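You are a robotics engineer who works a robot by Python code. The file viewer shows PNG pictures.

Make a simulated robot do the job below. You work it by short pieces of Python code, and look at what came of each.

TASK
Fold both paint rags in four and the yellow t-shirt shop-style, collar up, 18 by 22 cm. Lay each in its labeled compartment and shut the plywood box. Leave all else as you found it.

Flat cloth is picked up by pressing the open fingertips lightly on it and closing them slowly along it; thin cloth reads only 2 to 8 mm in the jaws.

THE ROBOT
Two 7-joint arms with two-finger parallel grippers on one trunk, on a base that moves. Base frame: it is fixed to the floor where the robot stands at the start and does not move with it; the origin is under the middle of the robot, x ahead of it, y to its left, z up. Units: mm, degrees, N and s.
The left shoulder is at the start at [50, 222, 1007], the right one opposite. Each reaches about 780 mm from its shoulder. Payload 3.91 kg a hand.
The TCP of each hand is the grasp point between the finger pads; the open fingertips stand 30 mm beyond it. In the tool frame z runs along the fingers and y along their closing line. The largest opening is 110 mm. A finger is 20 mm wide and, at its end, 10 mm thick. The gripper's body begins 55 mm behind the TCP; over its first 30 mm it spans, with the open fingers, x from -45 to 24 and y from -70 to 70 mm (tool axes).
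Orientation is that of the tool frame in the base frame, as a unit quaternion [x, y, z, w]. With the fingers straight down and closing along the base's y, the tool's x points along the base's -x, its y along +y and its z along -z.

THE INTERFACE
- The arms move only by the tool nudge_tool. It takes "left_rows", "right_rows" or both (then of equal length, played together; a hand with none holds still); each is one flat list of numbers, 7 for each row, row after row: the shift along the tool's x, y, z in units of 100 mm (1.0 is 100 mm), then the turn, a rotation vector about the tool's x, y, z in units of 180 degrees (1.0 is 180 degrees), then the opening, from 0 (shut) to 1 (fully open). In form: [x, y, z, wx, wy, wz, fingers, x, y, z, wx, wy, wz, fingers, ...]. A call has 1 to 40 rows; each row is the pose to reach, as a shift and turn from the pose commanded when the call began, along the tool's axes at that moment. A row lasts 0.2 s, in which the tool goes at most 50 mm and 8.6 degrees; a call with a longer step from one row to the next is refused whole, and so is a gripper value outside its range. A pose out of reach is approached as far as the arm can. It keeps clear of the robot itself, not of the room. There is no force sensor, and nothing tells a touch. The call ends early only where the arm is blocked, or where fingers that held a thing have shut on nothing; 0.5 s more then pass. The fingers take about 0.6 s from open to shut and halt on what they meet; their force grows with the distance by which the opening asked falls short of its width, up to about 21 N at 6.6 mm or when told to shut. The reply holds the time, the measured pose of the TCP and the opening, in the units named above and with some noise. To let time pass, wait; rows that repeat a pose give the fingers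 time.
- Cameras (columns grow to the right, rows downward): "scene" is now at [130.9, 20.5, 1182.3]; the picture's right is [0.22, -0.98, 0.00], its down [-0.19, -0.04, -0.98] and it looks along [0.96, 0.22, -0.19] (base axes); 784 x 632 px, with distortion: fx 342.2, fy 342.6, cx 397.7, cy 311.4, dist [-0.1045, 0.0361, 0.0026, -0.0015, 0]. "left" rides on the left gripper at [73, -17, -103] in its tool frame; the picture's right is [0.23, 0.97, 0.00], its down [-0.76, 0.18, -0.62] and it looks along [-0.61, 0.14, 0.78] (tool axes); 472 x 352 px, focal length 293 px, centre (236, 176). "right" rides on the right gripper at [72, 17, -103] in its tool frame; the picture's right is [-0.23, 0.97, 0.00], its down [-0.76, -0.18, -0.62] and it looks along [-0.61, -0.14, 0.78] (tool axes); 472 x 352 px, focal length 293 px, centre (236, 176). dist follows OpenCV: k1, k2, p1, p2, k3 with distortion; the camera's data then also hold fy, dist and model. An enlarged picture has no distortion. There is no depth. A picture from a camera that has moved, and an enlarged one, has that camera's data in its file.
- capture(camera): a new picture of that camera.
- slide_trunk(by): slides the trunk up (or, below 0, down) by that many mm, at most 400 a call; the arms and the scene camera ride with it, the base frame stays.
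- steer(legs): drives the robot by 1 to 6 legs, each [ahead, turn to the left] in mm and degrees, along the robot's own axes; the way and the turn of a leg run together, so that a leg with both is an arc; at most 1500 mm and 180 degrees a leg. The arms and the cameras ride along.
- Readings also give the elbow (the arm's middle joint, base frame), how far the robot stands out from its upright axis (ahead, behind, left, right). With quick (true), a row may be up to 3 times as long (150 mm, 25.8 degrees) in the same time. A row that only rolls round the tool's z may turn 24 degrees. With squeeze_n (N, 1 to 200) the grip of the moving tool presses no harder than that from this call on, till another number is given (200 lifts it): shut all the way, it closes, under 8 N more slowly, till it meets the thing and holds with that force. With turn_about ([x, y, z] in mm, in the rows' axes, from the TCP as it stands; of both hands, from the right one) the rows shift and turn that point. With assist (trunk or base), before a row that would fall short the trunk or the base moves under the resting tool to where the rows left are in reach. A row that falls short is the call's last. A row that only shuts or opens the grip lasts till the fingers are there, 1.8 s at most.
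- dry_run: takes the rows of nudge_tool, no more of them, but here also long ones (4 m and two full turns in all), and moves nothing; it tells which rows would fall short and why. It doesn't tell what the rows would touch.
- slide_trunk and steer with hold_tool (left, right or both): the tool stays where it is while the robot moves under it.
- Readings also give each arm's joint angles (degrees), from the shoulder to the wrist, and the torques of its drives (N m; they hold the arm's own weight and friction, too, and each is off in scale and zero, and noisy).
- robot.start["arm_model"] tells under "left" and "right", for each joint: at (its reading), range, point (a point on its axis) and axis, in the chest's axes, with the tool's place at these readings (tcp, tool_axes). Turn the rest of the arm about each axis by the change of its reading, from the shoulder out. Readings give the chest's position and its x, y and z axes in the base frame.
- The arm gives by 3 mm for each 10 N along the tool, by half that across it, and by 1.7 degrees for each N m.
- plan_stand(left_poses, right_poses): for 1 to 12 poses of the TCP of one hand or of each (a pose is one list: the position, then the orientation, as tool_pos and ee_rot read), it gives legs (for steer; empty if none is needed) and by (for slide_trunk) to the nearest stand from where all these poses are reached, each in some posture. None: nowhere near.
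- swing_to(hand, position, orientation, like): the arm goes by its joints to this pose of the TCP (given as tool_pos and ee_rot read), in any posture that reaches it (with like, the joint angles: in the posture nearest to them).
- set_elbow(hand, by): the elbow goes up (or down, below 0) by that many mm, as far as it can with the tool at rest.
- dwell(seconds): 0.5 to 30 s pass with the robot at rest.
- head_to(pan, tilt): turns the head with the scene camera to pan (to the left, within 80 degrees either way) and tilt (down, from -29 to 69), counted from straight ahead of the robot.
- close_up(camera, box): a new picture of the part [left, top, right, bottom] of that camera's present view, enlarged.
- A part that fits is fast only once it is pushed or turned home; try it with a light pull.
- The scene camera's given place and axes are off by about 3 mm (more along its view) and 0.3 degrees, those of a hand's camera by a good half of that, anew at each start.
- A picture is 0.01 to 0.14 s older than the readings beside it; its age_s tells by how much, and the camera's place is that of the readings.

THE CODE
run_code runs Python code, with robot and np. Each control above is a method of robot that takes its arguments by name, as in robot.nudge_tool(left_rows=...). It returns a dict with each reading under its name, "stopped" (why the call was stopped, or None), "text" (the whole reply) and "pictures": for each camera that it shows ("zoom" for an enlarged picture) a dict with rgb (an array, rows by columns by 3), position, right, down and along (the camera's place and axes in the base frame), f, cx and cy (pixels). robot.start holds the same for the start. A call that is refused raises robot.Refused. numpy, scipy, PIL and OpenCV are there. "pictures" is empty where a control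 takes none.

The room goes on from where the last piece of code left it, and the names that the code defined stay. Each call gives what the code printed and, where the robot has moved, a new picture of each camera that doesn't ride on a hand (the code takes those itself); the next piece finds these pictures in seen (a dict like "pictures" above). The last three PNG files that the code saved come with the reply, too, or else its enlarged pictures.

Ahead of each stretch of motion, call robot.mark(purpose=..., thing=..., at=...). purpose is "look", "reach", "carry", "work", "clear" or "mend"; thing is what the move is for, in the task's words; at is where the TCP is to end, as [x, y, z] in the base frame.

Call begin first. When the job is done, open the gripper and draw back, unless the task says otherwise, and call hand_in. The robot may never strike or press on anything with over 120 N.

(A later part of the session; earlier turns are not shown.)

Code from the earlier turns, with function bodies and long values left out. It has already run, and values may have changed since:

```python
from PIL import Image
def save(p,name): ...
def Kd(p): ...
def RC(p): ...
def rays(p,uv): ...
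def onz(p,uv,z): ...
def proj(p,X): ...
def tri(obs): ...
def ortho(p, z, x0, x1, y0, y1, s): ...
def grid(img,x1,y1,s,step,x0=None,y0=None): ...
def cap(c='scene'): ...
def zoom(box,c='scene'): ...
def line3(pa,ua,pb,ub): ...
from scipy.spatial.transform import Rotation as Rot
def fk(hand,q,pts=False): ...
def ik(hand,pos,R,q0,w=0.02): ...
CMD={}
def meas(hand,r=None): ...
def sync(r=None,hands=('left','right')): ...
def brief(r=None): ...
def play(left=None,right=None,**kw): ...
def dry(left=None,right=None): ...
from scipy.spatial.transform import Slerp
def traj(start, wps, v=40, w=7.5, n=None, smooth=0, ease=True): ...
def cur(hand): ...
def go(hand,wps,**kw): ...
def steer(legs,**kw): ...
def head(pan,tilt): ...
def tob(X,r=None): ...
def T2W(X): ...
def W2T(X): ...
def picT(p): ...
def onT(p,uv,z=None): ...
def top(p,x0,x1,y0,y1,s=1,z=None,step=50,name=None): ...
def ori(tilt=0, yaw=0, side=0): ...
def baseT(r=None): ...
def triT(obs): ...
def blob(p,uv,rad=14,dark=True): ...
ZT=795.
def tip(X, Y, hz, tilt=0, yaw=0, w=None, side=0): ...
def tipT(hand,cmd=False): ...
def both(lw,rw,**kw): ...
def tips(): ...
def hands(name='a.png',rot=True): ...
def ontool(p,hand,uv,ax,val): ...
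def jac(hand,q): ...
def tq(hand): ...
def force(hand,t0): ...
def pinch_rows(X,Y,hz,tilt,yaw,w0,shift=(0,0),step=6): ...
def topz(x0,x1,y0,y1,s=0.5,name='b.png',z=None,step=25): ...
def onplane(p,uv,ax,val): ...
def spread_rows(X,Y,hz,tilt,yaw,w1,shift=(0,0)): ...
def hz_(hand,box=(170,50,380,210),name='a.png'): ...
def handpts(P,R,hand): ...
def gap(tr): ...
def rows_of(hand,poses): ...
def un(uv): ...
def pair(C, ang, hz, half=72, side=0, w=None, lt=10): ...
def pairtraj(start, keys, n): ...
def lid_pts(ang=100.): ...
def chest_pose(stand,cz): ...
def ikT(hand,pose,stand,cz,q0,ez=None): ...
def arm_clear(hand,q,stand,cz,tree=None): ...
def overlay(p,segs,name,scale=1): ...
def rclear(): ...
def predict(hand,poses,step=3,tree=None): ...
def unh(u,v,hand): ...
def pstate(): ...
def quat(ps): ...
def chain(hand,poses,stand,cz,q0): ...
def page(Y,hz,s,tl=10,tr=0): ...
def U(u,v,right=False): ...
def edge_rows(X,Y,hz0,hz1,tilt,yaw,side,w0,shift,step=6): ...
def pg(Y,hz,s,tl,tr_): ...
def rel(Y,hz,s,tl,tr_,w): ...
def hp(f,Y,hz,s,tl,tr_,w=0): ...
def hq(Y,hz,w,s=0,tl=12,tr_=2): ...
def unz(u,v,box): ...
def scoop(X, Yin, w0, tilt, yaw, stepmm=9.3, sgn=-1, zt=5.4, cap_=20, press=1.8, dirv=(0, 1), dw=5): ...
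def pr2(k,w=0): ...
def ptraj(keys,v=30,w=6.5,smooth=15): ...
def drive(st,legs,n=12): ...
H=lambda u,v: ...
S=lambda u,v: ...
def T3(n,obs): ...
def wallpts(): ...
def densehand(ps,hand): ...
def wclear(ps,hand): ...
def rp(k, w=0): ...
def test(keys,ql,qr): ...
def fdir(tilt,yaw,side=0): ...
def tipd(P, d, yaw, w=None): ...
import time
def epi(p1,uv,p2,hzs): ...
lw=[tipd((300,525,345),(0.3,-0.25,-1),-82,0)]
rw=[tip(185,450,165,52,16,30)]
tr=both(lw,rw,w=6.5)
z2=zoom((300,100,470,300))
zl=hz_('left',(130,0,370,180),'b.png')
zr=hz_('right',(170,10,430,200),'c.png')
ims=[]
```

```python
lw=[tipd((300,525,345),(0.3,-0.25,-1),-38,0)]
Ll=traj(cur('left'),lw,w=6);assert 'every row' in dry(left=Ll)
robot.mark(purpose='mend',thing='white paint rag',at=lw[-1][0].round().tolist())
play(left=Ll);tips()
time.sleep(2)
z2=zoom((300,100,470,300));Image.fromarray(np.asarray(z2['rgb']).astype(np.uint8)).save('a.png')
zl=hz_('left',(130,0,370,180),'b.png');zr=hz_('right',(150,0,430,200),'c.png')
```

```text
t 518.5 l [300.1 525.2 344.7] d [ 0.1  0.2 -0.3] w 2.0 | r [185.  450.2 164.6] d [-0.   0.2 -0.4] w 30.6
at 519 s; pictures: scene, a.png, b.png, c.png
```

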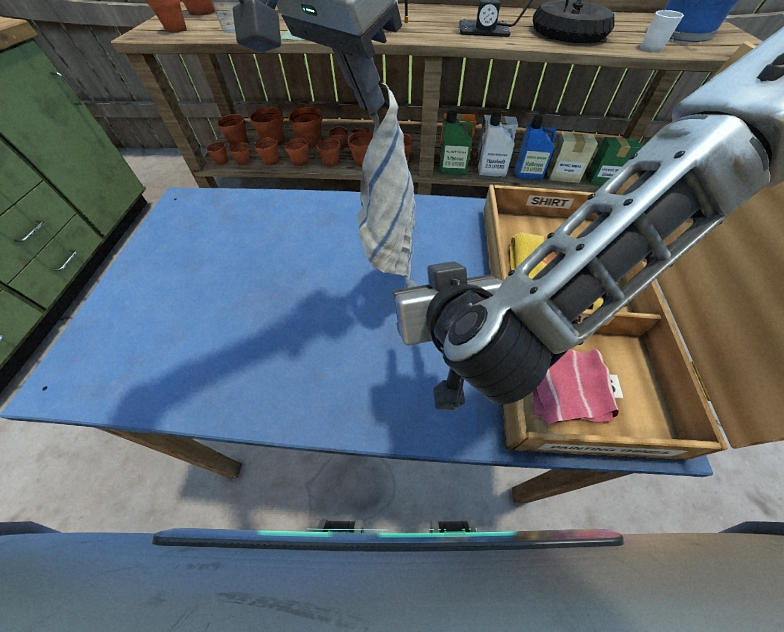

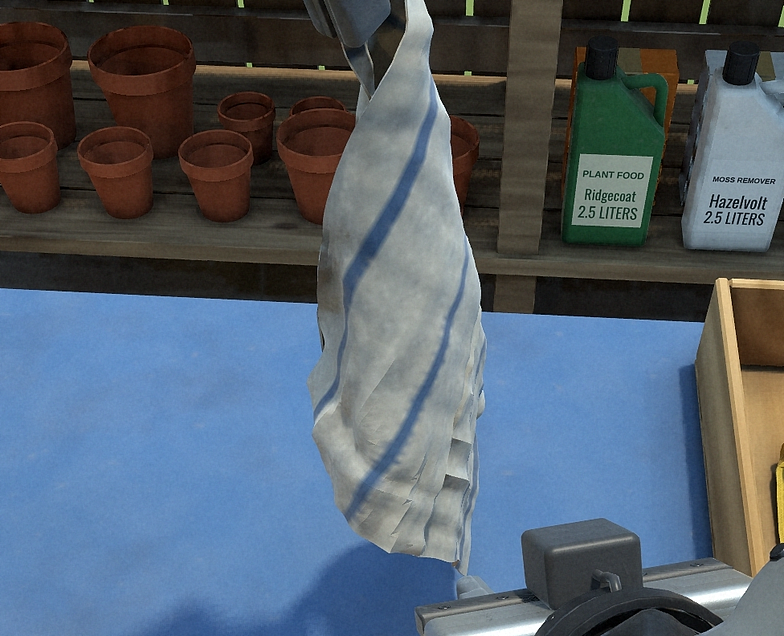

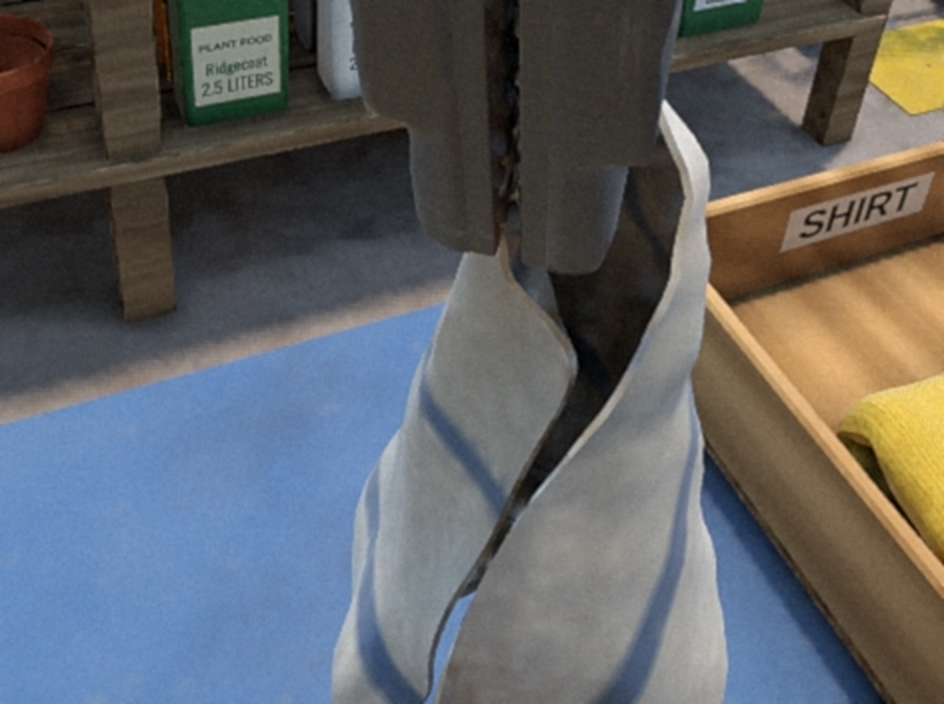

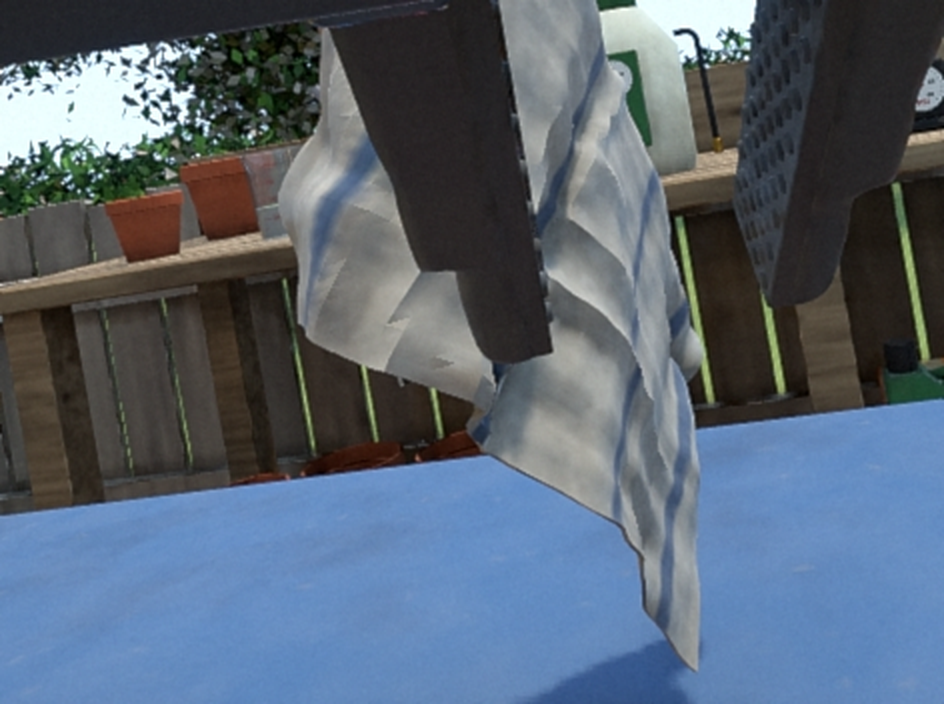

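```python
lw=[tip(300-25*f,525+5*f,345,21-3*f,-39+139*f,0) for f in np.linspace(0,1,8)[1:]]
Ll=traj(cur('left'),lw,w=7.5);print(len(Ll));predict('left',Ll,4);print(dry(left=Ll));print(gap(dict(left=Ll,right=[cur('right')]*len(Ll))))
```

```text
20
[ 291.  531. 1168.] 0 [114.  23. -98.  86. 104. -74.  24.] [673. 762. 571. 494.] [  65.  804. 1320.]
[ 284.  527. 1168.] 0 [ 119.   18. -103.   87.  100.  -77.   58.] [673. 742. 535. 489.] [  64.  777. 1344.]
[ 280.  523. 1168.] 0 [ 122.   11. -107.   82.  103.  -84.   87.] [673. 710. 502. 464.] [  66.  741. 1359.]
[ 278.  521. 1168.] 0 [ 122.    3. -110.   73.  108.  -92.  111.] [669. 675. 478. 425.] [  70.  704. 1362.]
[ 277.  520. 1168.] 0 [ 121.   -2. -113.   61.  115.  -99.  133.] [656. 645. 468. 418.] [  76.  675. 1354.]
[ 277.  521. 1169.] 0 [ 119.   -5. -114.   54.  119. -103.  146.] [648. 632. 471. 424.] [  79.  663. 1346.]
every row is in reach
[163. 164. 164. 159. 157. 157. 157. 159. 159. 161. 162. 159. 155. 152. 149. 147. 145. 144. 144. 144.]
at 519 s; pictures: scene
```

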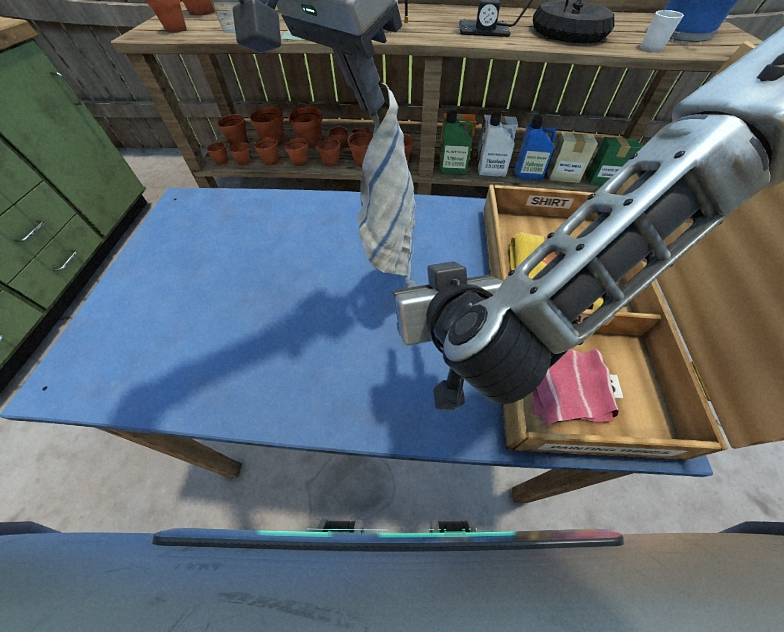

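```python
lw=[tip(300-15*f,525+5*f,345,21-3*f,-39+134*f,0) for f in np.linspace(0,1,8)[1:]]
Ll=traj(cur('left'),lw,w=7.5);assert 'every row' in dry(left=Ll)
robot.mark(purpose='mend',thing='white paint rag',at=lw[-1][0].round().tolist())
play(left=Ll);tips()
time.sleep(2)
z2=zoom((290,100,460,300));Image.fromarray(np.asarray(z2['rgb']).astype(np.uint8)).save('a.png')
zl=hz_('left',(130,0,370,180),'b.png');zr=hz_('right',(150,0,430,200),'c.png')
```

```text
t 523.2 l [285.2 529.8 345.3] d [ 0.2 -0.2  0.3] w 2.0 | r [185.1 450.1 164.6] d [ 0.1  0.1 -0.4] w 30.6
at 527 s; pictures: scene, a.png, b.png, c.png
```

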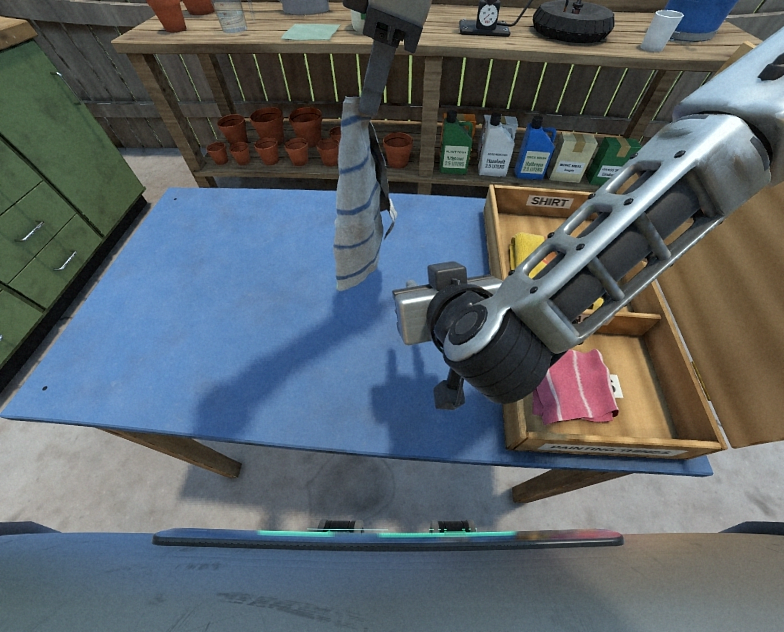

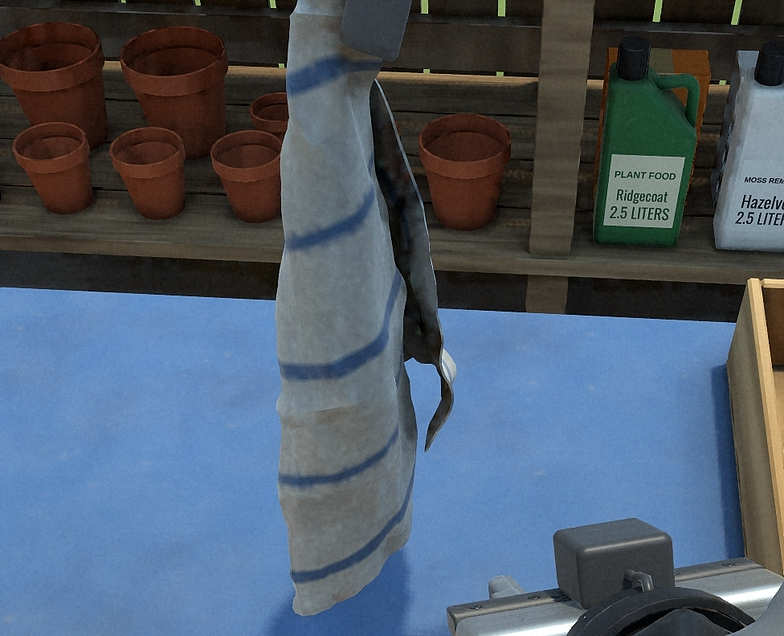

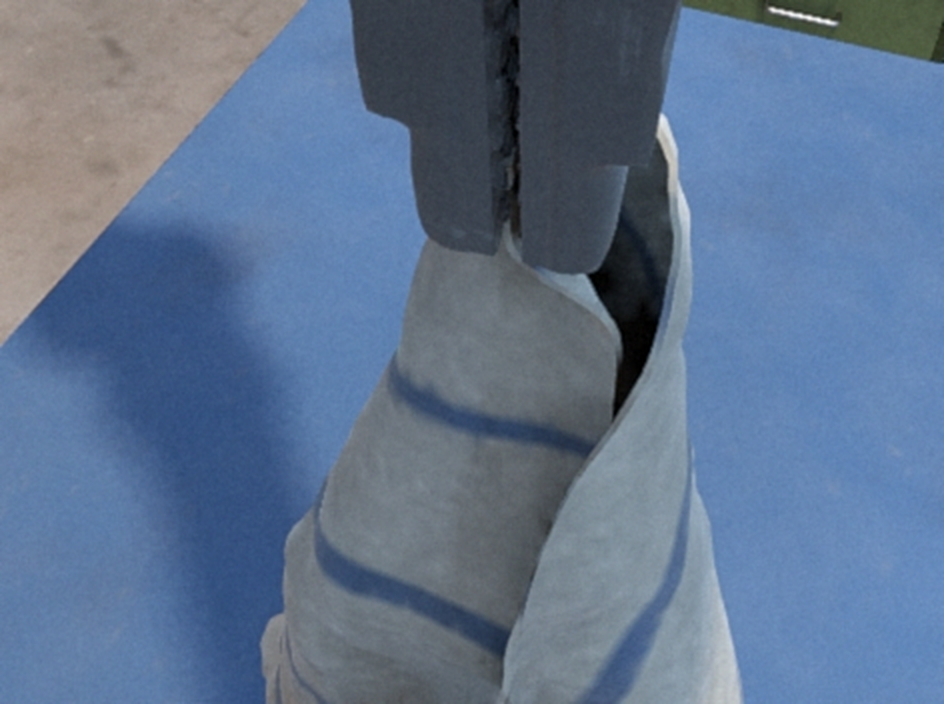

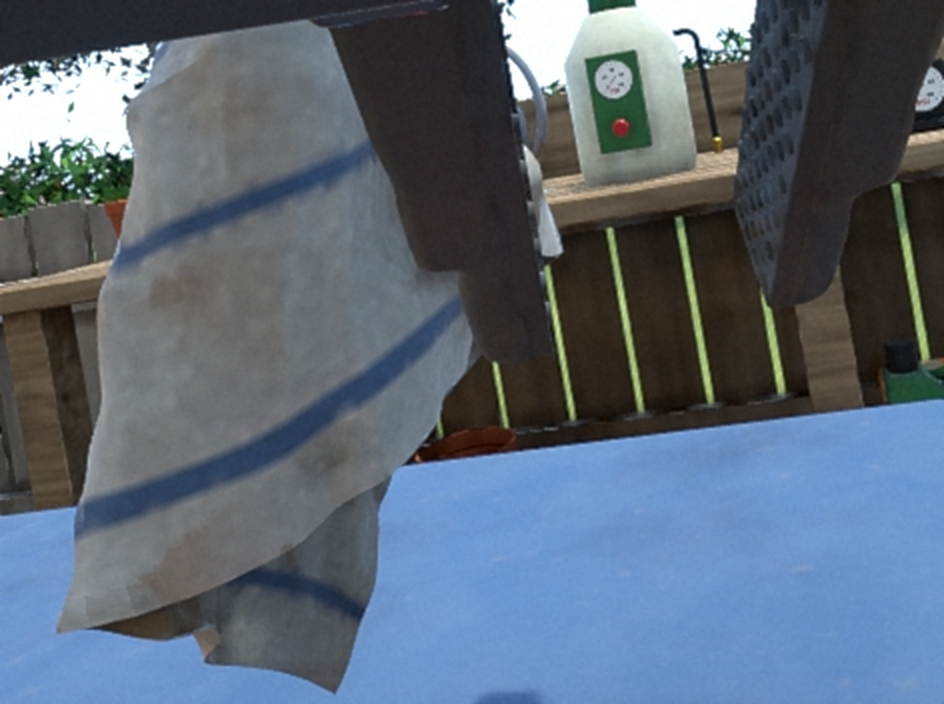

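```python
time.sleep(2)
z2=zoom((345,170,425,260));Image.fromarray(np.asarray(z2['rgb']).astype(np.uint8)).save('a.png')
zr=hz_('right',(220,70,340,170),'c.png')
a=cap('left');Image.fromarray(np.asarray(a['rgb'])[::-1,::-1].astype(np.uint8)).resize((944,704)).save('b.png')
```

```text
at 527 s; pictures: a.png, c.png, b.png
```

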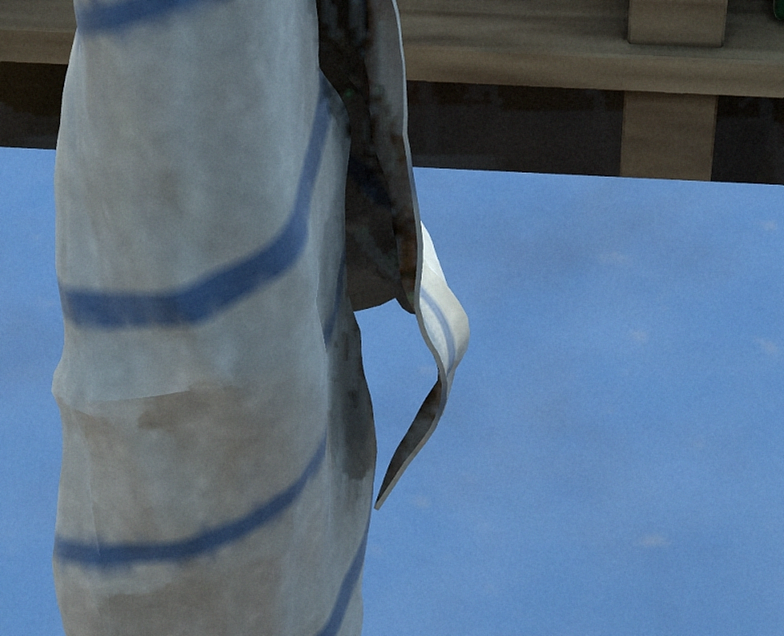

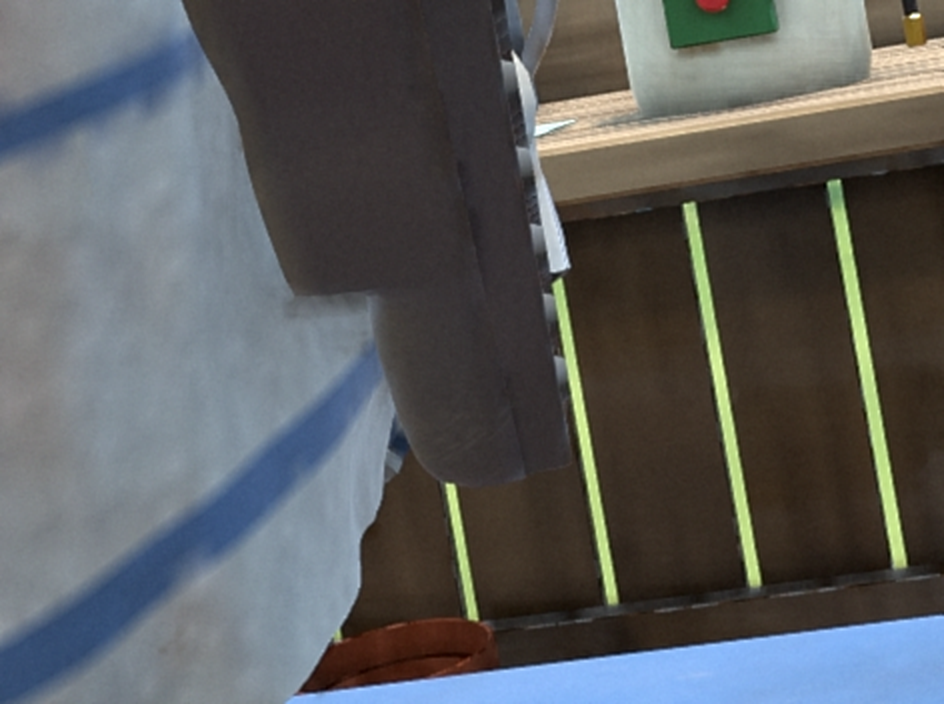

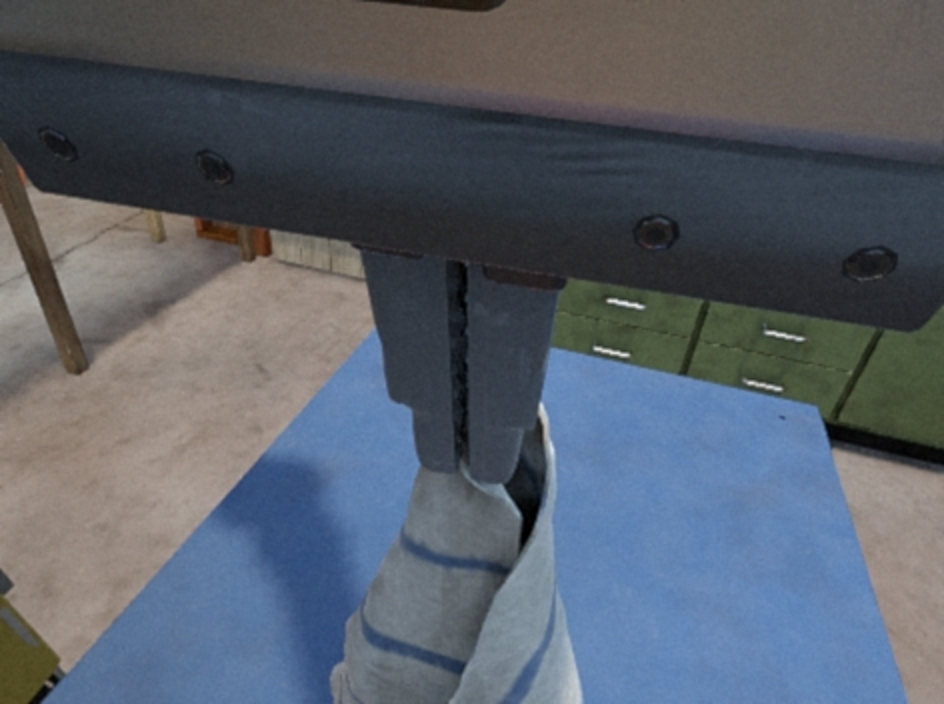

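```python
print(triT([(zr,H(568,268)),(z2,(467,345))]))
for hz in range(130,201,10):
    P=onplane(z2,[(377,508)],2,ZT+hz)[0];q_=proj(picT(zr),[P+[0,0,ZT]])[0];print(hz,P.round(),((471.25-q_[0])*2).round(),((351.25-q_[1])*2).round(),'dist to L tip',np.linalg.norm(P-tipT('left')).round())
```

```text
(array([324.4, 503.5, 945.1]), [0.3, 0.3])
130 [290. 522. 130.] 398.0 489.0 dist to L tip 216.0
140 [280. 520. 140.] 368.0 431.0 dist to L tip 206.0
150 [270. 519. 150.] 336.0 369.0 dist to L tip 196.0
160 [260. 517. 160.] 300.0 301.0 dist to L tip 187.0
170 [250. 516. 170.] 262.0 226.0 dist to L tip 179.0
180 [240. 515. 180.] 219.0 145.0 dist to L tip 172.0
190 [229. 513. 190.] 173.0 55.0 dist to L tip 166.0
200 [219. 512. 200.] 121.0 -44.0 dist to L tip 161.0
at 527 s; pictures: none, as the robot has not moved
```

```python
zl=hz_('left',(130,0,370,180),'b.png');z3=zoom((340,110,430,240));Image.fromarray(np.asarray(z3['rgb']).astype(np.uint8)).save('a.png')
edge2=np.array([(398,20),(406,100),(412,180),(420,240),(416,300),(432,355),(443,390),(437,420),(405,465),(377,508)],float)
for uv in [(502,702),(510,640),(540,560),(570,490),(610,425)]:
    best=[]
    for i in range(len(edge2)-1):
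        for f in np.linspace(0,1,8):
            X,e=triT([(zl,H(*uv)),(z2,edge2[i]*(1-f)+edge2[i+1]*f)]);best.append((e[0],(X-[0,0,ZT]).round().tolist(),(edge2[i]*(1-f)+edge2[i+1]*f).round().tolist()))
    print(uv,min(best))
for uv in edge2: print(uv,[onplane(z2,[uv],0,x_)[0].round().tolist() for x_ in (290,305,320)])
```

```text
(502, 702) (0.2, [293.0, 513.0, 250.0], [400.0, 43.0])
(510, 640) (3.3, [291.0, 516.0, 258.0], [398.0, 20.0])
(540, 560) (9.7, [291.0, 521.0, 262.0], [398.0, 20.0])
(570, 490) (15.7, [291.0, 525.0, 267.0], [398.0, 20.0])
(610, 425) (21.9, [293.0, 530.0, 272.0], [398.0, 20.0])
[398.  20.] [[290.0, 513.0, 257.0], [305.0, 515.0, 247.0], [320.0, 517.0, 237.0]]
[406. 100.] [[290.0, 512.0, 240.0], [305.0, 514.0, 229.0], [320.0, 515.0, 218.0]]
[412. 180.] [[290.0, 511.0, 221.0], [305.0, 513.0, 210.0], [320.0, 515.0, 199.0]]
[420. 240.] [[290.0, 510.0, 207.0], [305.0, 512.0, 195.0], [320.0, 513.0, 183.0]]
[416. 300.] [[290.0, 511.0, 191.0], [305.0, 513.0, 179.0], [320.0, 514.0, 166.0]]
[432. 355.] [[290.0, 508.0, 177.0], [305.0, 510.0, 164.0], [320.0, 511.0, 151.0]]
[443. 390.] [[290.0, 506.0, 167.0], [305.0, 507.0, 154.0], [320.0, 509.0, 140.0]]
[437. 420.] [[290.0, 507.0, 158.0], [305.0, 509.0, 144.0], [320.0, 510.0, 131.0]]
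[405. 465.] [[290.0, 515.0, 144.0], [305.0, 517.0, 130.0], [320.0, 518.0, 116.0]]
[377. 508.] [[290.0, 522.0, 130.0], [305.0, 524.0, 115.0], [320.0, 526.0, 100.0]]
at 527 s; pictures: b.png, a.png
```

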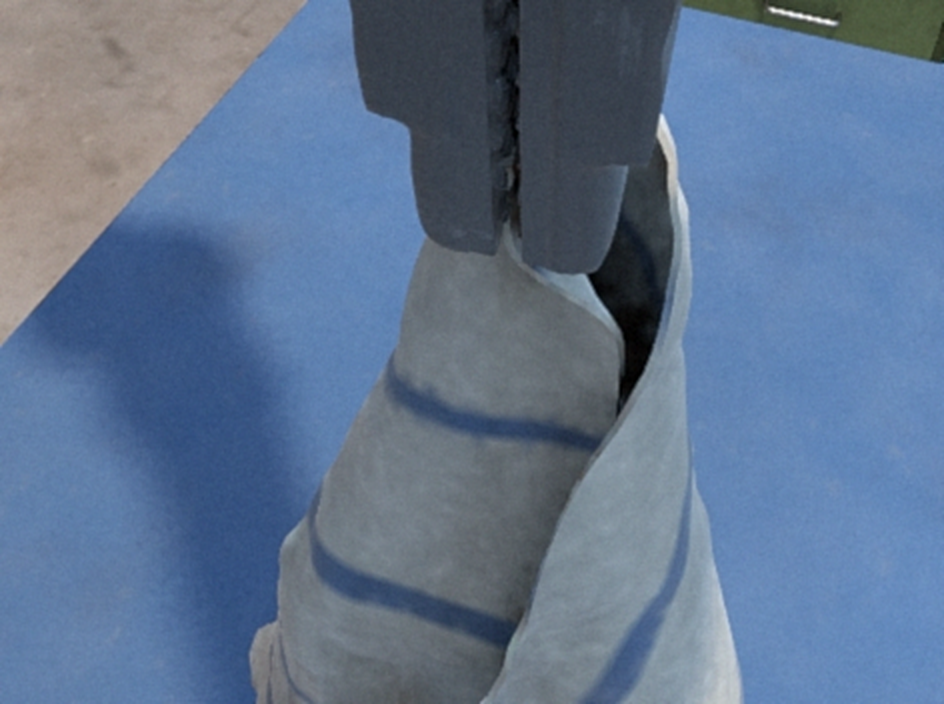

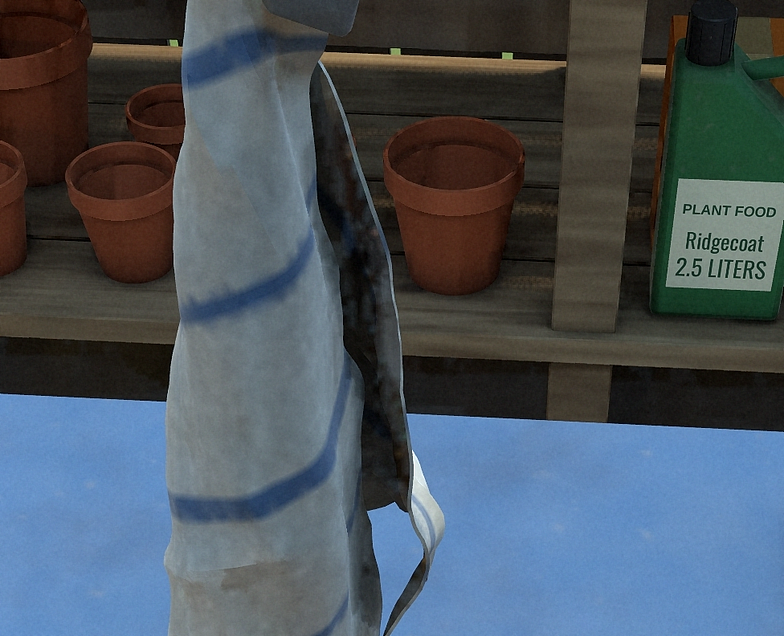

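```python
d_=fdir(52,6);F_=np.array([313,507,152.])
Rr=traj(cur('right'),[tip(*(F_-85*d_),52,8,26),tip(*(F_-50*d_),52,6,24)],v=24,smooth=10)
predict('right',Rr+[tip(*F_,52,6,24)],2);assert 'every row' in dry(right=Rr+[tip(*F_,52,6,24)]);print(gap(dict(right=Rr,left=[cur('left')]*len(Rr))))
robot.mark(purpose='mend',thing='white paint rag',at=Rr[-1][0].round().tolist())
play(right=Rr);tips()
z2=zoom((345,170,425,260));Image.fromarray(np.asarray(z2['rgb']).astype(np.uint8)).save('a.png')
zr=hz_('right',(130,20,350,190),'c.png')
```

```text
[169. 450. 983.] 0 [ 105.   14. -129.  134. -154.   82.  -51.] [201. 181. 208. 356.] [ 141.  209. 1271.]
[ 198.  475. 1002.] 0 [ 106.   11. -124.  127. -145.   80.  -54.] [212. 198. 225. 389.] [ 140.  224. 1281.]
[ 227.  496. 1013.] 0 [ 107.    8. -121.  118. -140.   79.  -58.] [220. 213. 240. 417.] [ 140.  240. 1283.]
[250. 500. 996.] 0 [ 104.    7. -122.  112. -141.   76.  -58.] [220. 213. 240. 420.] [ 143.  246. 1270.]
[289. 505. 965.] 0 [ 100.    6. -125.  102. -144.   69.  -61.] [220. 210. 237. 418.] [ 147.  252. 1247.]
[141. 120. 101.  82.  70.  69.  69.]
t 529.0 l [285.1 529.5 345.4] d [ 0.1 -0.5  0.4] w 2.0 | r [273.9 503.3 183. ] d [0.1 0.5 0.2] w 24.8
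at 529 s; pictures: scene, a.png, c.png
```

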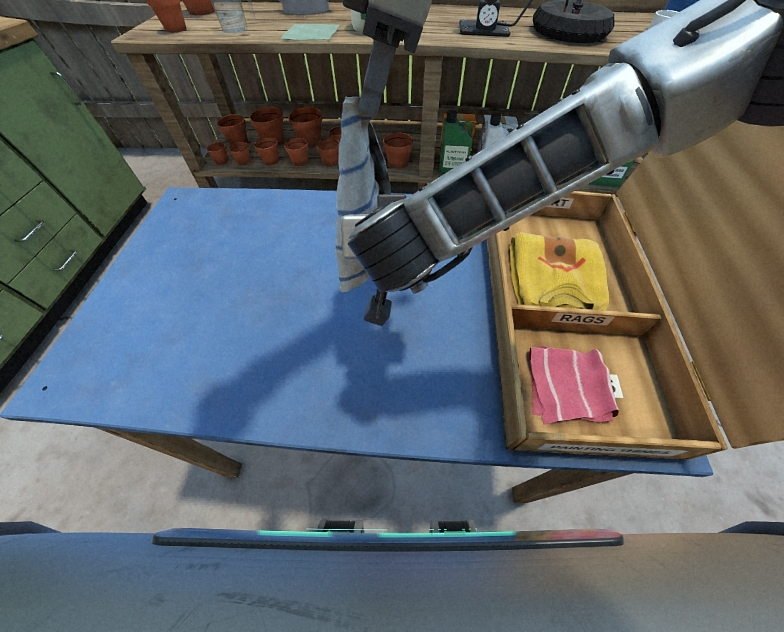

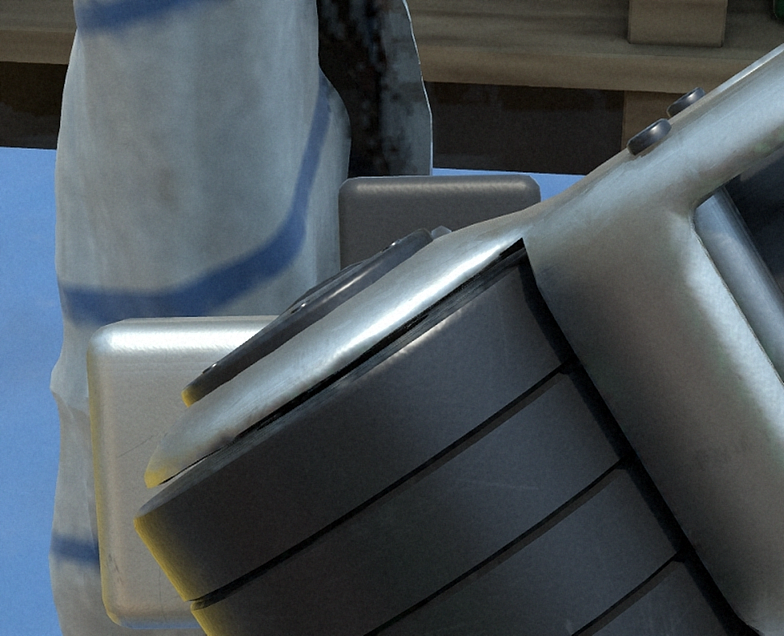

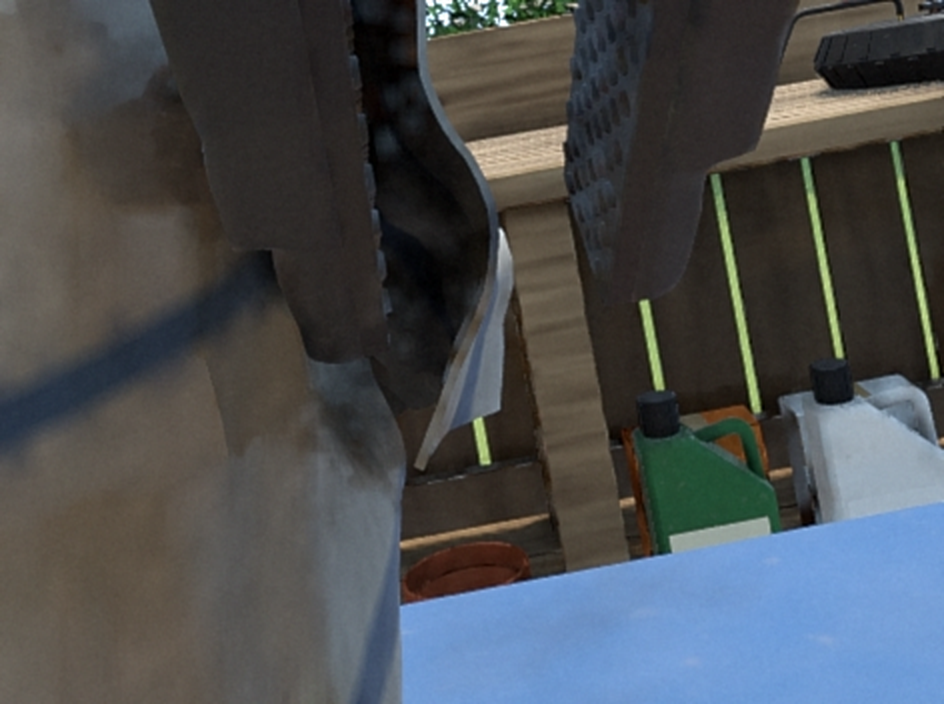

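```python
print(triT([(zr,H(420,469)),(z2,(377,508))]))
print(triT([(zr,H(497,410)),(z2,(467,345))]))
for x_ in (285,300,315,330): print(x_,onplane(zr,[H(420,469),H(450,370),H(490,290),H(490,200),H(425,80),H(403,470),H(370,365)],0,x_)[:,1:].round().tolist())
print(picT(zr)['position'])
```

```text
(array([254.8, 515.6, 959.9]), [1.2, 1.2])
(array([326.6, 504.6, 943.6]), [1.2, 1.2])
285 [[517.0, 155.0], [511.0, 167.0], [503.0, 177.0], [501.0, 189.0], [507.0, 206.0], [519.0, 155.0], [521.0, 170.0]]
300 [[518.0, 150.0], [511.0, 163.0], [503.0, 174.0], [501.0, 187.0], [507.0, 206.0], [521.0, 150.0], [522.0, 166.0]]
315 [[519.0, 145.0], [512.0, 160.0], [503.0, 171.0], [501.0, 185.0], [508.0, 205.0], [522.0, 146.0], [524.0, 163.0]]
330 [[521.0, 140.0], [513.0, 156.0], [503.0, 168.0], [501.0, 183.0], [508.0, 205.0], [523.0, 141.0], [526.0, 159.0]]
[ 123.2  503.4 1002.7]
at 529 s; pictures: none, as the robot has not moved
```

```python
Rr=traj(cur('right'),[tip(274,508,172,52,6,28),tip(279,509,159,52,6,28)],v=12)
robot.mark(purpose='mend',thing='white paint rag',at=Rr[-1][0].round().tolist())
play(right=Rr);tips()
zr0=zr;zr=hz_('right',(130,20,350,190),'c.png')
```

```text
t 530.1 l [285.1 529.6 345.4] d [ 0.1 -0.4  0.4] w 2.0 | r [279.2 509.3 159. ] d [0.2 0.3 0. ] w 27.5
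at 530 s; pictures: scene, c.png
```

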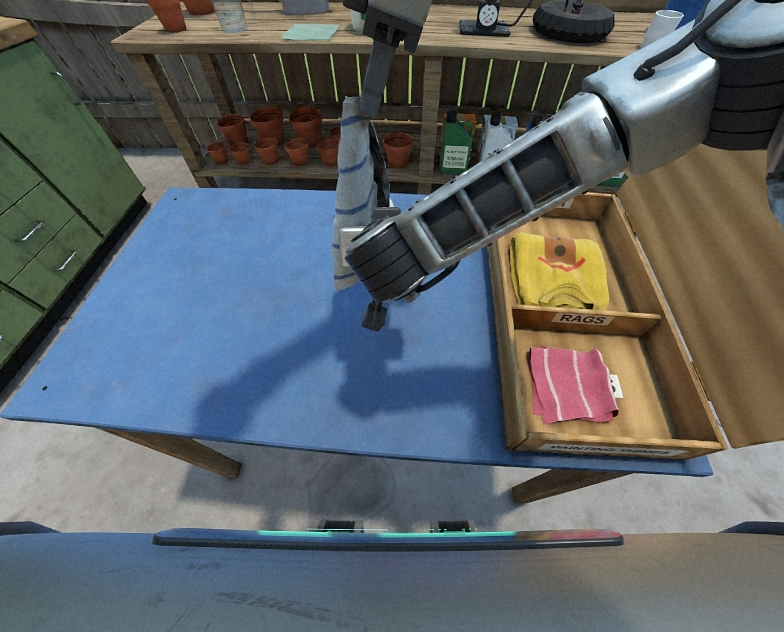

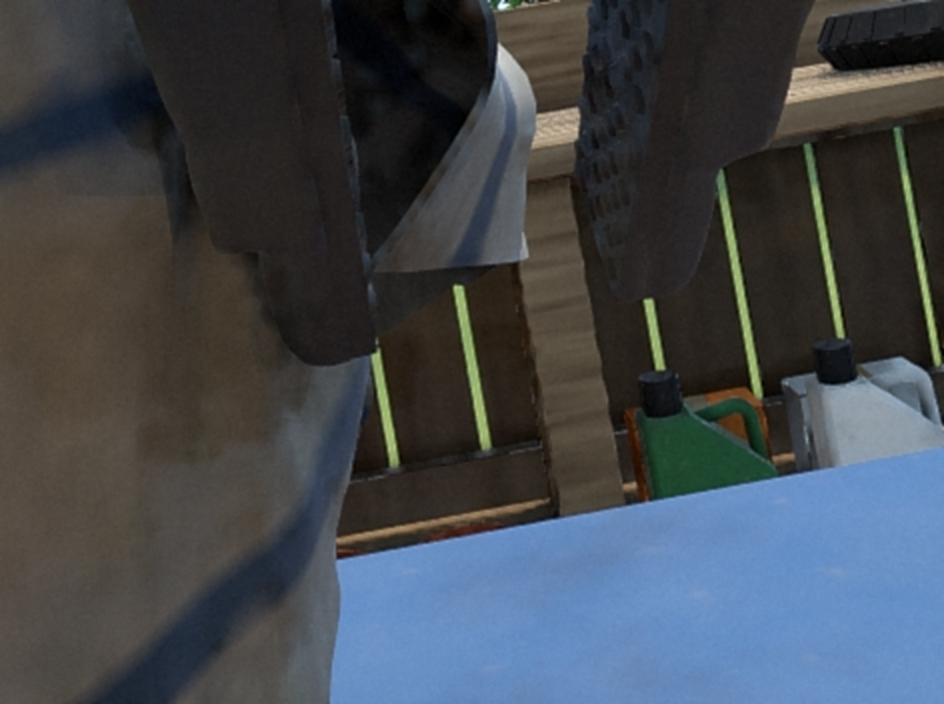

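```python
P,R=meas('right')
for a,b in [((420,469),(366,272)),((452,425),(470,265)),((497,410),(525,260)),((499,230),(498,45))]:
    X,e=triT([(zr0,H(*a)),(zr,H(*b))]);print(X-[0,0,ZT],e,'tool',R.inv().apply(T2W(X)-P).round(1))
for y_ in (14,10,6):
    v_=rays(zr,[H(368,272)])[0];o=np.array(zr['position']);ol=R.inv().apply(o-P);vl=R.inv().apply(v_);print(y_,(ol+vl*(y_-ol[1])/vl[1]).round(1))
```

```text
[256.  518.2 164. ] [3.7, 3.7] tool [ 9.7 11.3  9.5]
[303.  512.1 154.5] [0.4, 0.4] tool [-11.2   0.2  51.6]
[312.  504.6 152.5] [1.2, 1.2] tool [-14.6  -8.3  59.3]
[285.  501.8 184.5] [1.0, 1.0] tool [-23.1  -8.1  18.2]
14 [-21.7  14.   66.7]
10 [-178.7   10.   349.5]
6 [-335.8    6.   632.2]
at 530 s; pictures: none, as the robot has not moved
```

```python
P0,R0=CMD['right']
Rr=[(P0+R0.apply([0,1,1]),R0,21/110),(P0+R0.apply([0,2,2]),R0,14/110),(P0+R0.apply([0,3,2]),R0,0),(P0+R0.apply([0,3,2]),R0,0)]
robot.mark(purpose='mend',thing='white paint rag',at=Rr[-1][0].round().tolist())
play(right=Rr);tips()
zr=hz_('right',(130,20,350,190),'c.png')
```

```text
t 531.8 l [285.1 529.7 345.4] d [ 0.1 -0.3  0.4] w 2.0 | r [279.9 512.3 157.5] d [-0.3  0.1 -0.3] w 2.0
at 532 s; pictures: scene, c.png
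```

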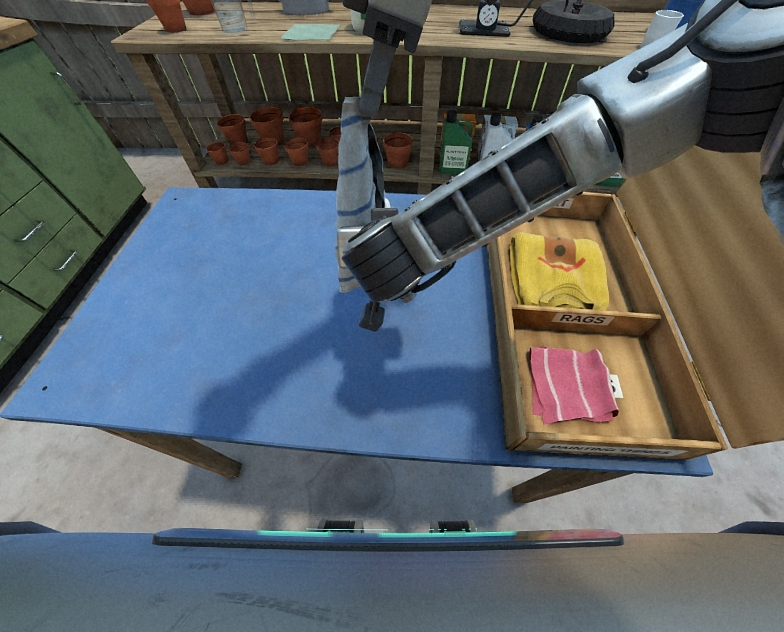

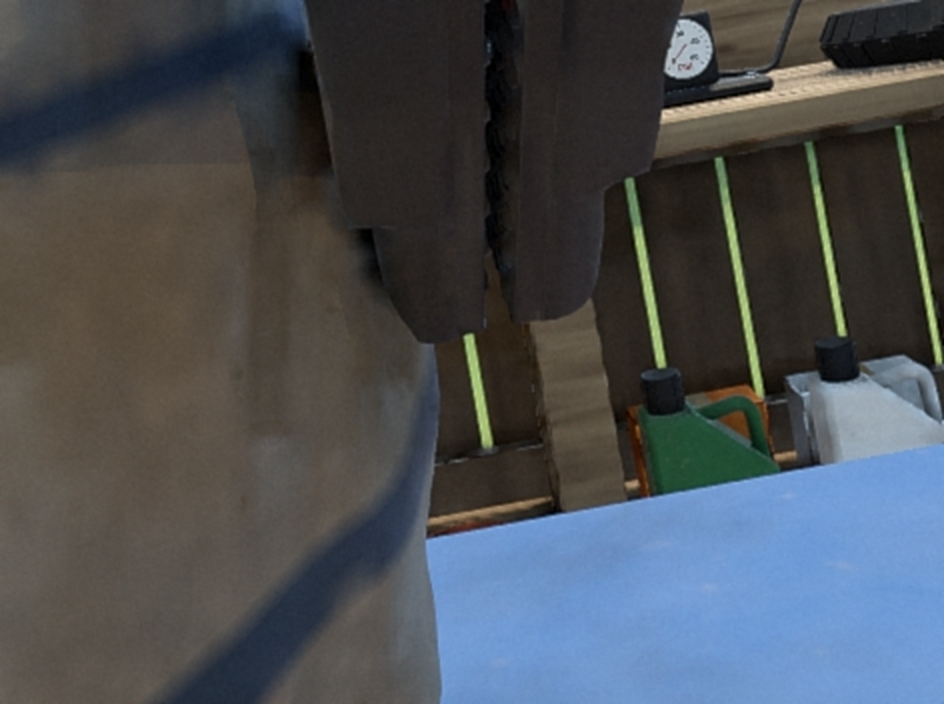

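```python
def hp(Cx,Cy,hz,half,ang=75,tl=22,side=0,w=0,dz=0):
    # two-corner hold; ang = direction from right hand to left; side>0: fingers point away from the robot
    u=np.array([np.cos(np.radians(ang)),np.sin(np.radians(ang))]);C=np.array([Cx,Cy],float);l_=C+half*u;r_=C-half*u
    return tip(l_[0],l_[1],hz+dz,tl,ang-180,w,side),tip(r_[0],r_[1],hz,tl,ang,w,-side)
Lf,Rf=hp(250,570,290,93)
lw=[tip(287,555,342,17,55,0),tip(288,585,335,17,10,0),tip(286,615,322,18,-35,0),tip(280,642,305,20,-72,0),Lf]
rw=[tip(265,500,172,48,18,0),tip(250,490,195,42,32,0),tip(240,484,225,36,47,0),tip(232,481,258,29,61,0),Rf]
def lerp(W,n):
    # uniform in the waypoint index, eased
    P=np.array([x[0] for x in W]);S=Slerp(np.arange(len(W)),Rot.concatenate([x[1] for x in W]));G=[x[2] for x in W]
    from scipy.interpolate import PchipInterpolator as PC
    f=PC(np.arange(len(W)),P);sp=np.ones(n);sp[0]=.5;sp[-1]=.4;t=np.minimum(np.cumsum(sp)/sp.sum()*(len(W)-1),len(W)-1)
    return [(f(x),S(x),float(np.interp(x,np.arange(len(W)),G))) for x in t]
def tp(ps): return W2T(ps[0]+30*ps[1].apply([0,0,1]))-[0,0,ZT]
def steps(tr,hand):
    A=[cur(hand)]+list(tr);return round(max(np.linalg.norm(a[0]-b[0]) for a,b in zip(A,A[1:])),1),round(max(np.degrees((a[1].inv()*b[1]).magnitude()) for a,b in zip(A,A[1:])),1)
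tr=dict(left=lerp([cur('left')]+lw,29),right=lerp([cur('right')]+rw,29))
print(steps(tr['left'],'left'),steps(tr['right'],'right'),gap(tr),[round(np.linalg.norm(tp(a)-tp(b))) for a,b in zip(tr['left'],tr['right'])])
predict('right',tr['right'],7);predict('left',tr['left'],7);print(dry(**tr))
for k in [(170,570,240,93),(380,570,110,93),(200,570,15,93)]:
    l_,r_=hp(*k);predict('right',traj(Rf,[r_]),50)
```

```text
(np.float64(7.2), np.float64(8.1)) (np.float64(6.4), np.float64(2.9)) [ 83.  81.  82.  83.  83.  86.  90.  90.  87.  86.  93.  94.  93.  94.  95.  98. 103. 110. 115. 118. 118. 119. 123. 129. 136. 144. 153. 162. 166.] [188, 186, 185, 183, 182, 180, 179, 178, 176, 175, 174, 173, 172, 171, 170, 170, 169, 169, 170, 171, 172, 173, 175, 176, 178, 180, 183, 185, 186]
[255. 508. 972.] 0 [ 101.    5. -124.  108. -143.   74.  -58.] [222. 215. 242. 422.] [ 145.  255. 1254.]
[240. 488. 995.] 0 [ 109.   16. -126.  118. -142.   58.  -71.] [200. 181. 208. 390.] [ 134.  198. 1291.]
[ 230.  474. 1031.] 0 [ 122.   22. -131.  120. -124.   35.  -98.] [200. 192. 219. 363.] [ 103.  165. 1347.]
[ 225.  468. 1074.] 0 [ 118.   31. -116.  113.  -85.   44. -154.] [166. 147. 174. 352.] [  99.  122. 1324.]
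[ 223.  469. 1113.] 22 [  90.   30.  -75.  107.  -90.   83. -170.] [109.  89. 116. 364.] [ 129.  134. 1215.]
[ 223.  469. 1113.] 22 [  90.   30.  -75.  107.  -90.   83. -170.] [109.  89. 116. 364.] [ 129.  134. 1215.]
[ 285.  523. 1168.] 0 [ 119.   -4. -114.   54.  116. -102.  138.] [649. 634. 472. 425.] [  80.  665. 1345.]
[ 281.  559. 1164.] 0 [ 121.   13. -108.   81.  105.  -88.   97.] [673. 723. 526. 480.] [  65.  755. 1355.]
[ 279.  606. 1151.] 0 [ 116.   32. -102.   93.  101.  -77.   38.] [673. 803. 616. 560.] [  40.  846. 1320.]
[ 277.  648. 1131.] 0 [106.  41. -94.  88. 110. -79. -25.] [673. 833. 692. 615.] [  28.  885. 1271.]
[ 277.  671. 1113.] 0 [ 99.  38. -89.  75. 116. -91. -71.] [673. 818. 720. 637.] [  43.  873. 1248.]
[ 277.  671. 1113.] 0 [ 99.  38. -89.  75. 116. -91. -71.] [673. 818. 720. 637.] [  43.  873. 1248.]
right hand would fall short: row 28, 29 (row 28: joint 7 at its end (1 is at the shoulder); short by 6.0 mm and 3.0 degrees; another posture of the arm reaches the last pose; with assist the robot looks for a place from which the rows are in reach)
[ 209.  469. 1104.] 13 [  90.   30.  -76.  109.  -90.   82. -170.] [103.  83. 110. 360.] [ 127.  129. 1212.]
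[ 143.  469. 1063.] 0 [  85.   33.  -79.  122.  -96.   79. -162.] [ 83.  63.  90. 349.] [ 121.  116. 1191.]
[ 234.  469. 1098.] 28 [  93.   30.  -81.  106.  -90.   78. -170.] [110.  90. 117. 364.] [ 128.  132. 1224.]
[353. 469. 933.] 78 [ 102.   16. -129.   87.  -90.   31. -170.] [184. 164. 191. 337.] [ 142.  199. 1255.]
[ 220.  469. 1095.] 19 [  92.   31.  -80.  108.  -90.   79. -170.] [106.  86. 113. 361.] [ 127.  129. 1219.]
[173. 469. 838.] 0 [  66.   30. -100.  104. -120.   53. -170.] [ 79.  59.  86. 310.] [ 104.  129. 1099.]
at 532 s; pictures: scene
```

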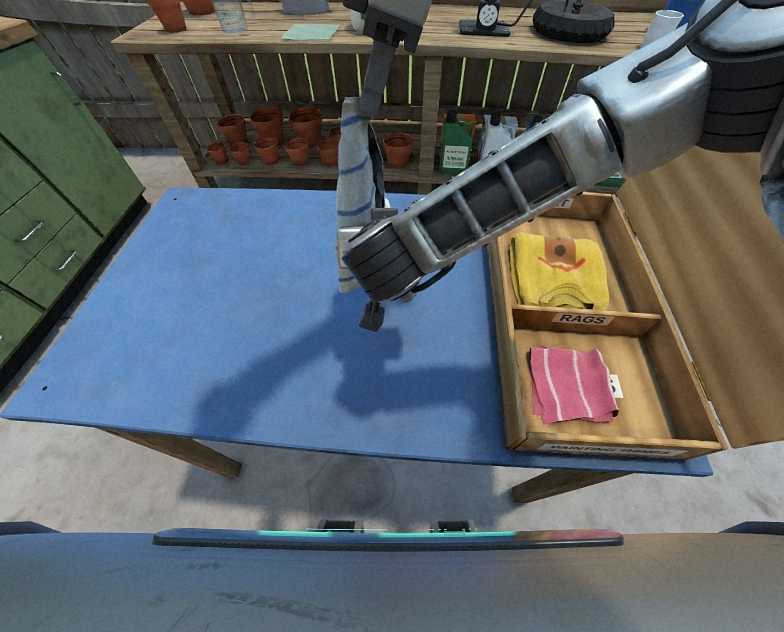

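```python
ANG=60.;up=np.array([np.cos(np.radians(ANG-90)),np.sin(np.radians(ANG-90))]);C0=np.array([165,575.])
def dp(s_,hz,half=93,side=0,w=0,tl=20,lat=0):
    c_=C0+s_*up+lat*np.array([-up[1],up[0]]);return hp(c_[0],c_[1],hz,half,ANG,tl,side,w)
Lf,Rf=dp(20,285)
lw=[tip(284,555,342,17,52,0),tip(277,585,335,17,6,0),tip(262,612,322,18,-40,0),tip(245,632,303,19,-82,0),Lf]
rw=[tip(258,500,172,48,15,0),tip(228,490,195,42,26,0),tip(195,485,222,35,38,0),tip(163,483,254,27,50,0),Rf]
tr=dict(left=lerp([cur('left')]+lw,31),right=lerp([cur('right')]+rw,31))
print(steps(tr['left'],'left'),steps(tr['right'],'right'),gap(tr),[round(np.linalg.norm(tp(a)-tp(b))) for a,b in zip(tr['left'],tr['right'])])
seq=[dp(*k) for k in [(0,240),(60,190),(130,115),(70,80),(15,15)]]
predict('right',tr['right'][::5]+[Rf]+[x[1] for x in seq],1);predict('left',tr['left'][::10]+[x[0] for x in seq],1);print(dry(**tr))
```

```text
(np.float64(6.7), np.float64(7.7)) (np.float64(7.5), np.float64(2.4)) [ 83.  82.  82.  84.  84.  85.  89.  94.  92.  88.  90.  96.  96.  97.  98.  99. 101. 105. 110. 116. 120. 119. 118. 120. 123. 127. 133. 140. 148. 156. 160.] [188, 186, 185, 184, 182, 181, 180, 179, 178, 178, 177, 176, 176, 176, 176, 175, 175, 175, 175, 175, 175, 176, 176, 177, 177, 178, 180, 181, 183, 185, 186]
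[255. 508. 972.] 0 [ 101.    5. -124.  108. -143.   74.  -58.] [222. 216. 243. 423.] [ 146.  256. 1253.]
[238. 495. 986.] 0 [ 105.   11. -124.  116. -143.   68.  -63.] [211. 196. 223. 404.] [ 141.  225. 1274.]
[ 217.  484. 1006.] 0 [ 111.   17. -124.  122. -138.   60.  -72.] [200. 183. 210. 388.] [ 130.  193. 1301.]
[ 193.  476. 1029.] 0 [ 118.   22. -124.  126. -127.   50.  -86.] [197. 184. 211. 382.] [ 112.  169. 1332.]
[ 169.  473. 1056.] 0 [ 124.   25. -121.  127. -108.   45. -107.] [196. 188. 215. 376.] [  95.  151. 1354.]
[ 148.  473. 1084.] 0 [ 125.   27. -115.  126.  -88.   50. -130.] [192. 185. 212. 374.] [  87.  139. 1359.]
[ 131.  476. 1108.] 0 [ 126.   27. -109.  123.  -76.   56. -144.] [194. 188. 215. 379.] [  86.  141. 1362.]
[ 131.  476. 1108.] 0 [ 126.   27. -109.  123.  -76.   56. -144.] [194. 188. 215. 379.] [  86.  141. 1362.]
[ 113.  486. 1063.] 0 [ 122.   23. -113.  127.  -86.   52. -133.] [200. 193. 220. 381.] [ 101.  163. 1351.]
[ 165.  456. 1013.] 0 [ 115.   28. -120.  121.  -92.   47. -143.] [170. 150. 177. 343.] [ 110.  139. 1314.]
[226. 421. 938.] 0 [ 105.   30. -126.  108.  -95.   40. -156.] [128. 108. 135. 295.] [ 121.  127. 1264.]
[174. 451. 903.] 0 [  98.   26. -125.  114. -113.   43. -137.] [130. 110. 137. 319.] [ 133.  149. 1234.]
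[126. 478. 838.] 0 [  84.   20. -124.  113. -131.   47. -123.] [142. 122. 149. 335.] [ 140.  181. 1169.]
[126. 478. 838.] 0 [  84.   20. -124.  113. -131.   47. -123.] [142. 122. 149. 335.] [ 140.  181. 1169.]
[ 285.  523. 1168.] 0 [ 119.   -4. -114.   54.  116. -102.  138.] [649. 634. 472. 425.] [  80.  665. 1345.]
[ 271.  575. 1161.] 0 [ 121.   22. -106.   90.  102.  -83.   78.] [673. 761. 558. 524.] [  54.  796. 1348.]
[ 250.  629. 1138.] 0 [109.  42. -95.  97. 107. -78.  -8.] [673. 838. 668. 593.] [  21.  888. 1282.]
[ 234.  654. 1108.] 0 [ 99.  40. -88.  85. 116. -94. -77.] [673. 825. 691. 615.] [  37.  881. 1246.]
[ 217.  664. 1063.] 0 [ 95.  45. -90.  92. 113. -89. -78.] [673. 839. 693. 617.] [  22.  899. 1226.]
[ 269.  634. 1013.] 0 [ 89.  33. -92.  76. 110. -85. -83.] [673. 790. 655. 579.] [  62.  852. 1205.]
[329. 599. 938.] 0 [ 82.  15. -94.  46. 108. -82. -96.] [673. 697. 608. 531.] [  99.  766. 1166.]
[277. 629. 903.] 0 [ 79.  28. -96.  67. 106. -75. -90.] [673. 759. 631. 555.] [  70.  830. 1153.]
[230. 657. 838.] 0 [ 72.  36. -99.  76. 102. -67. -90.] [673. 786. 647. 575.] [  41.  862. 1128.]
[230. 657. 838.] 0 [ 72.  36. -99.  76. 102. -67. -90.] [673. 786. 647. 575.] [  41.  862. 1128.]
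every row is in reach
at 532 s; pictures: scene
```

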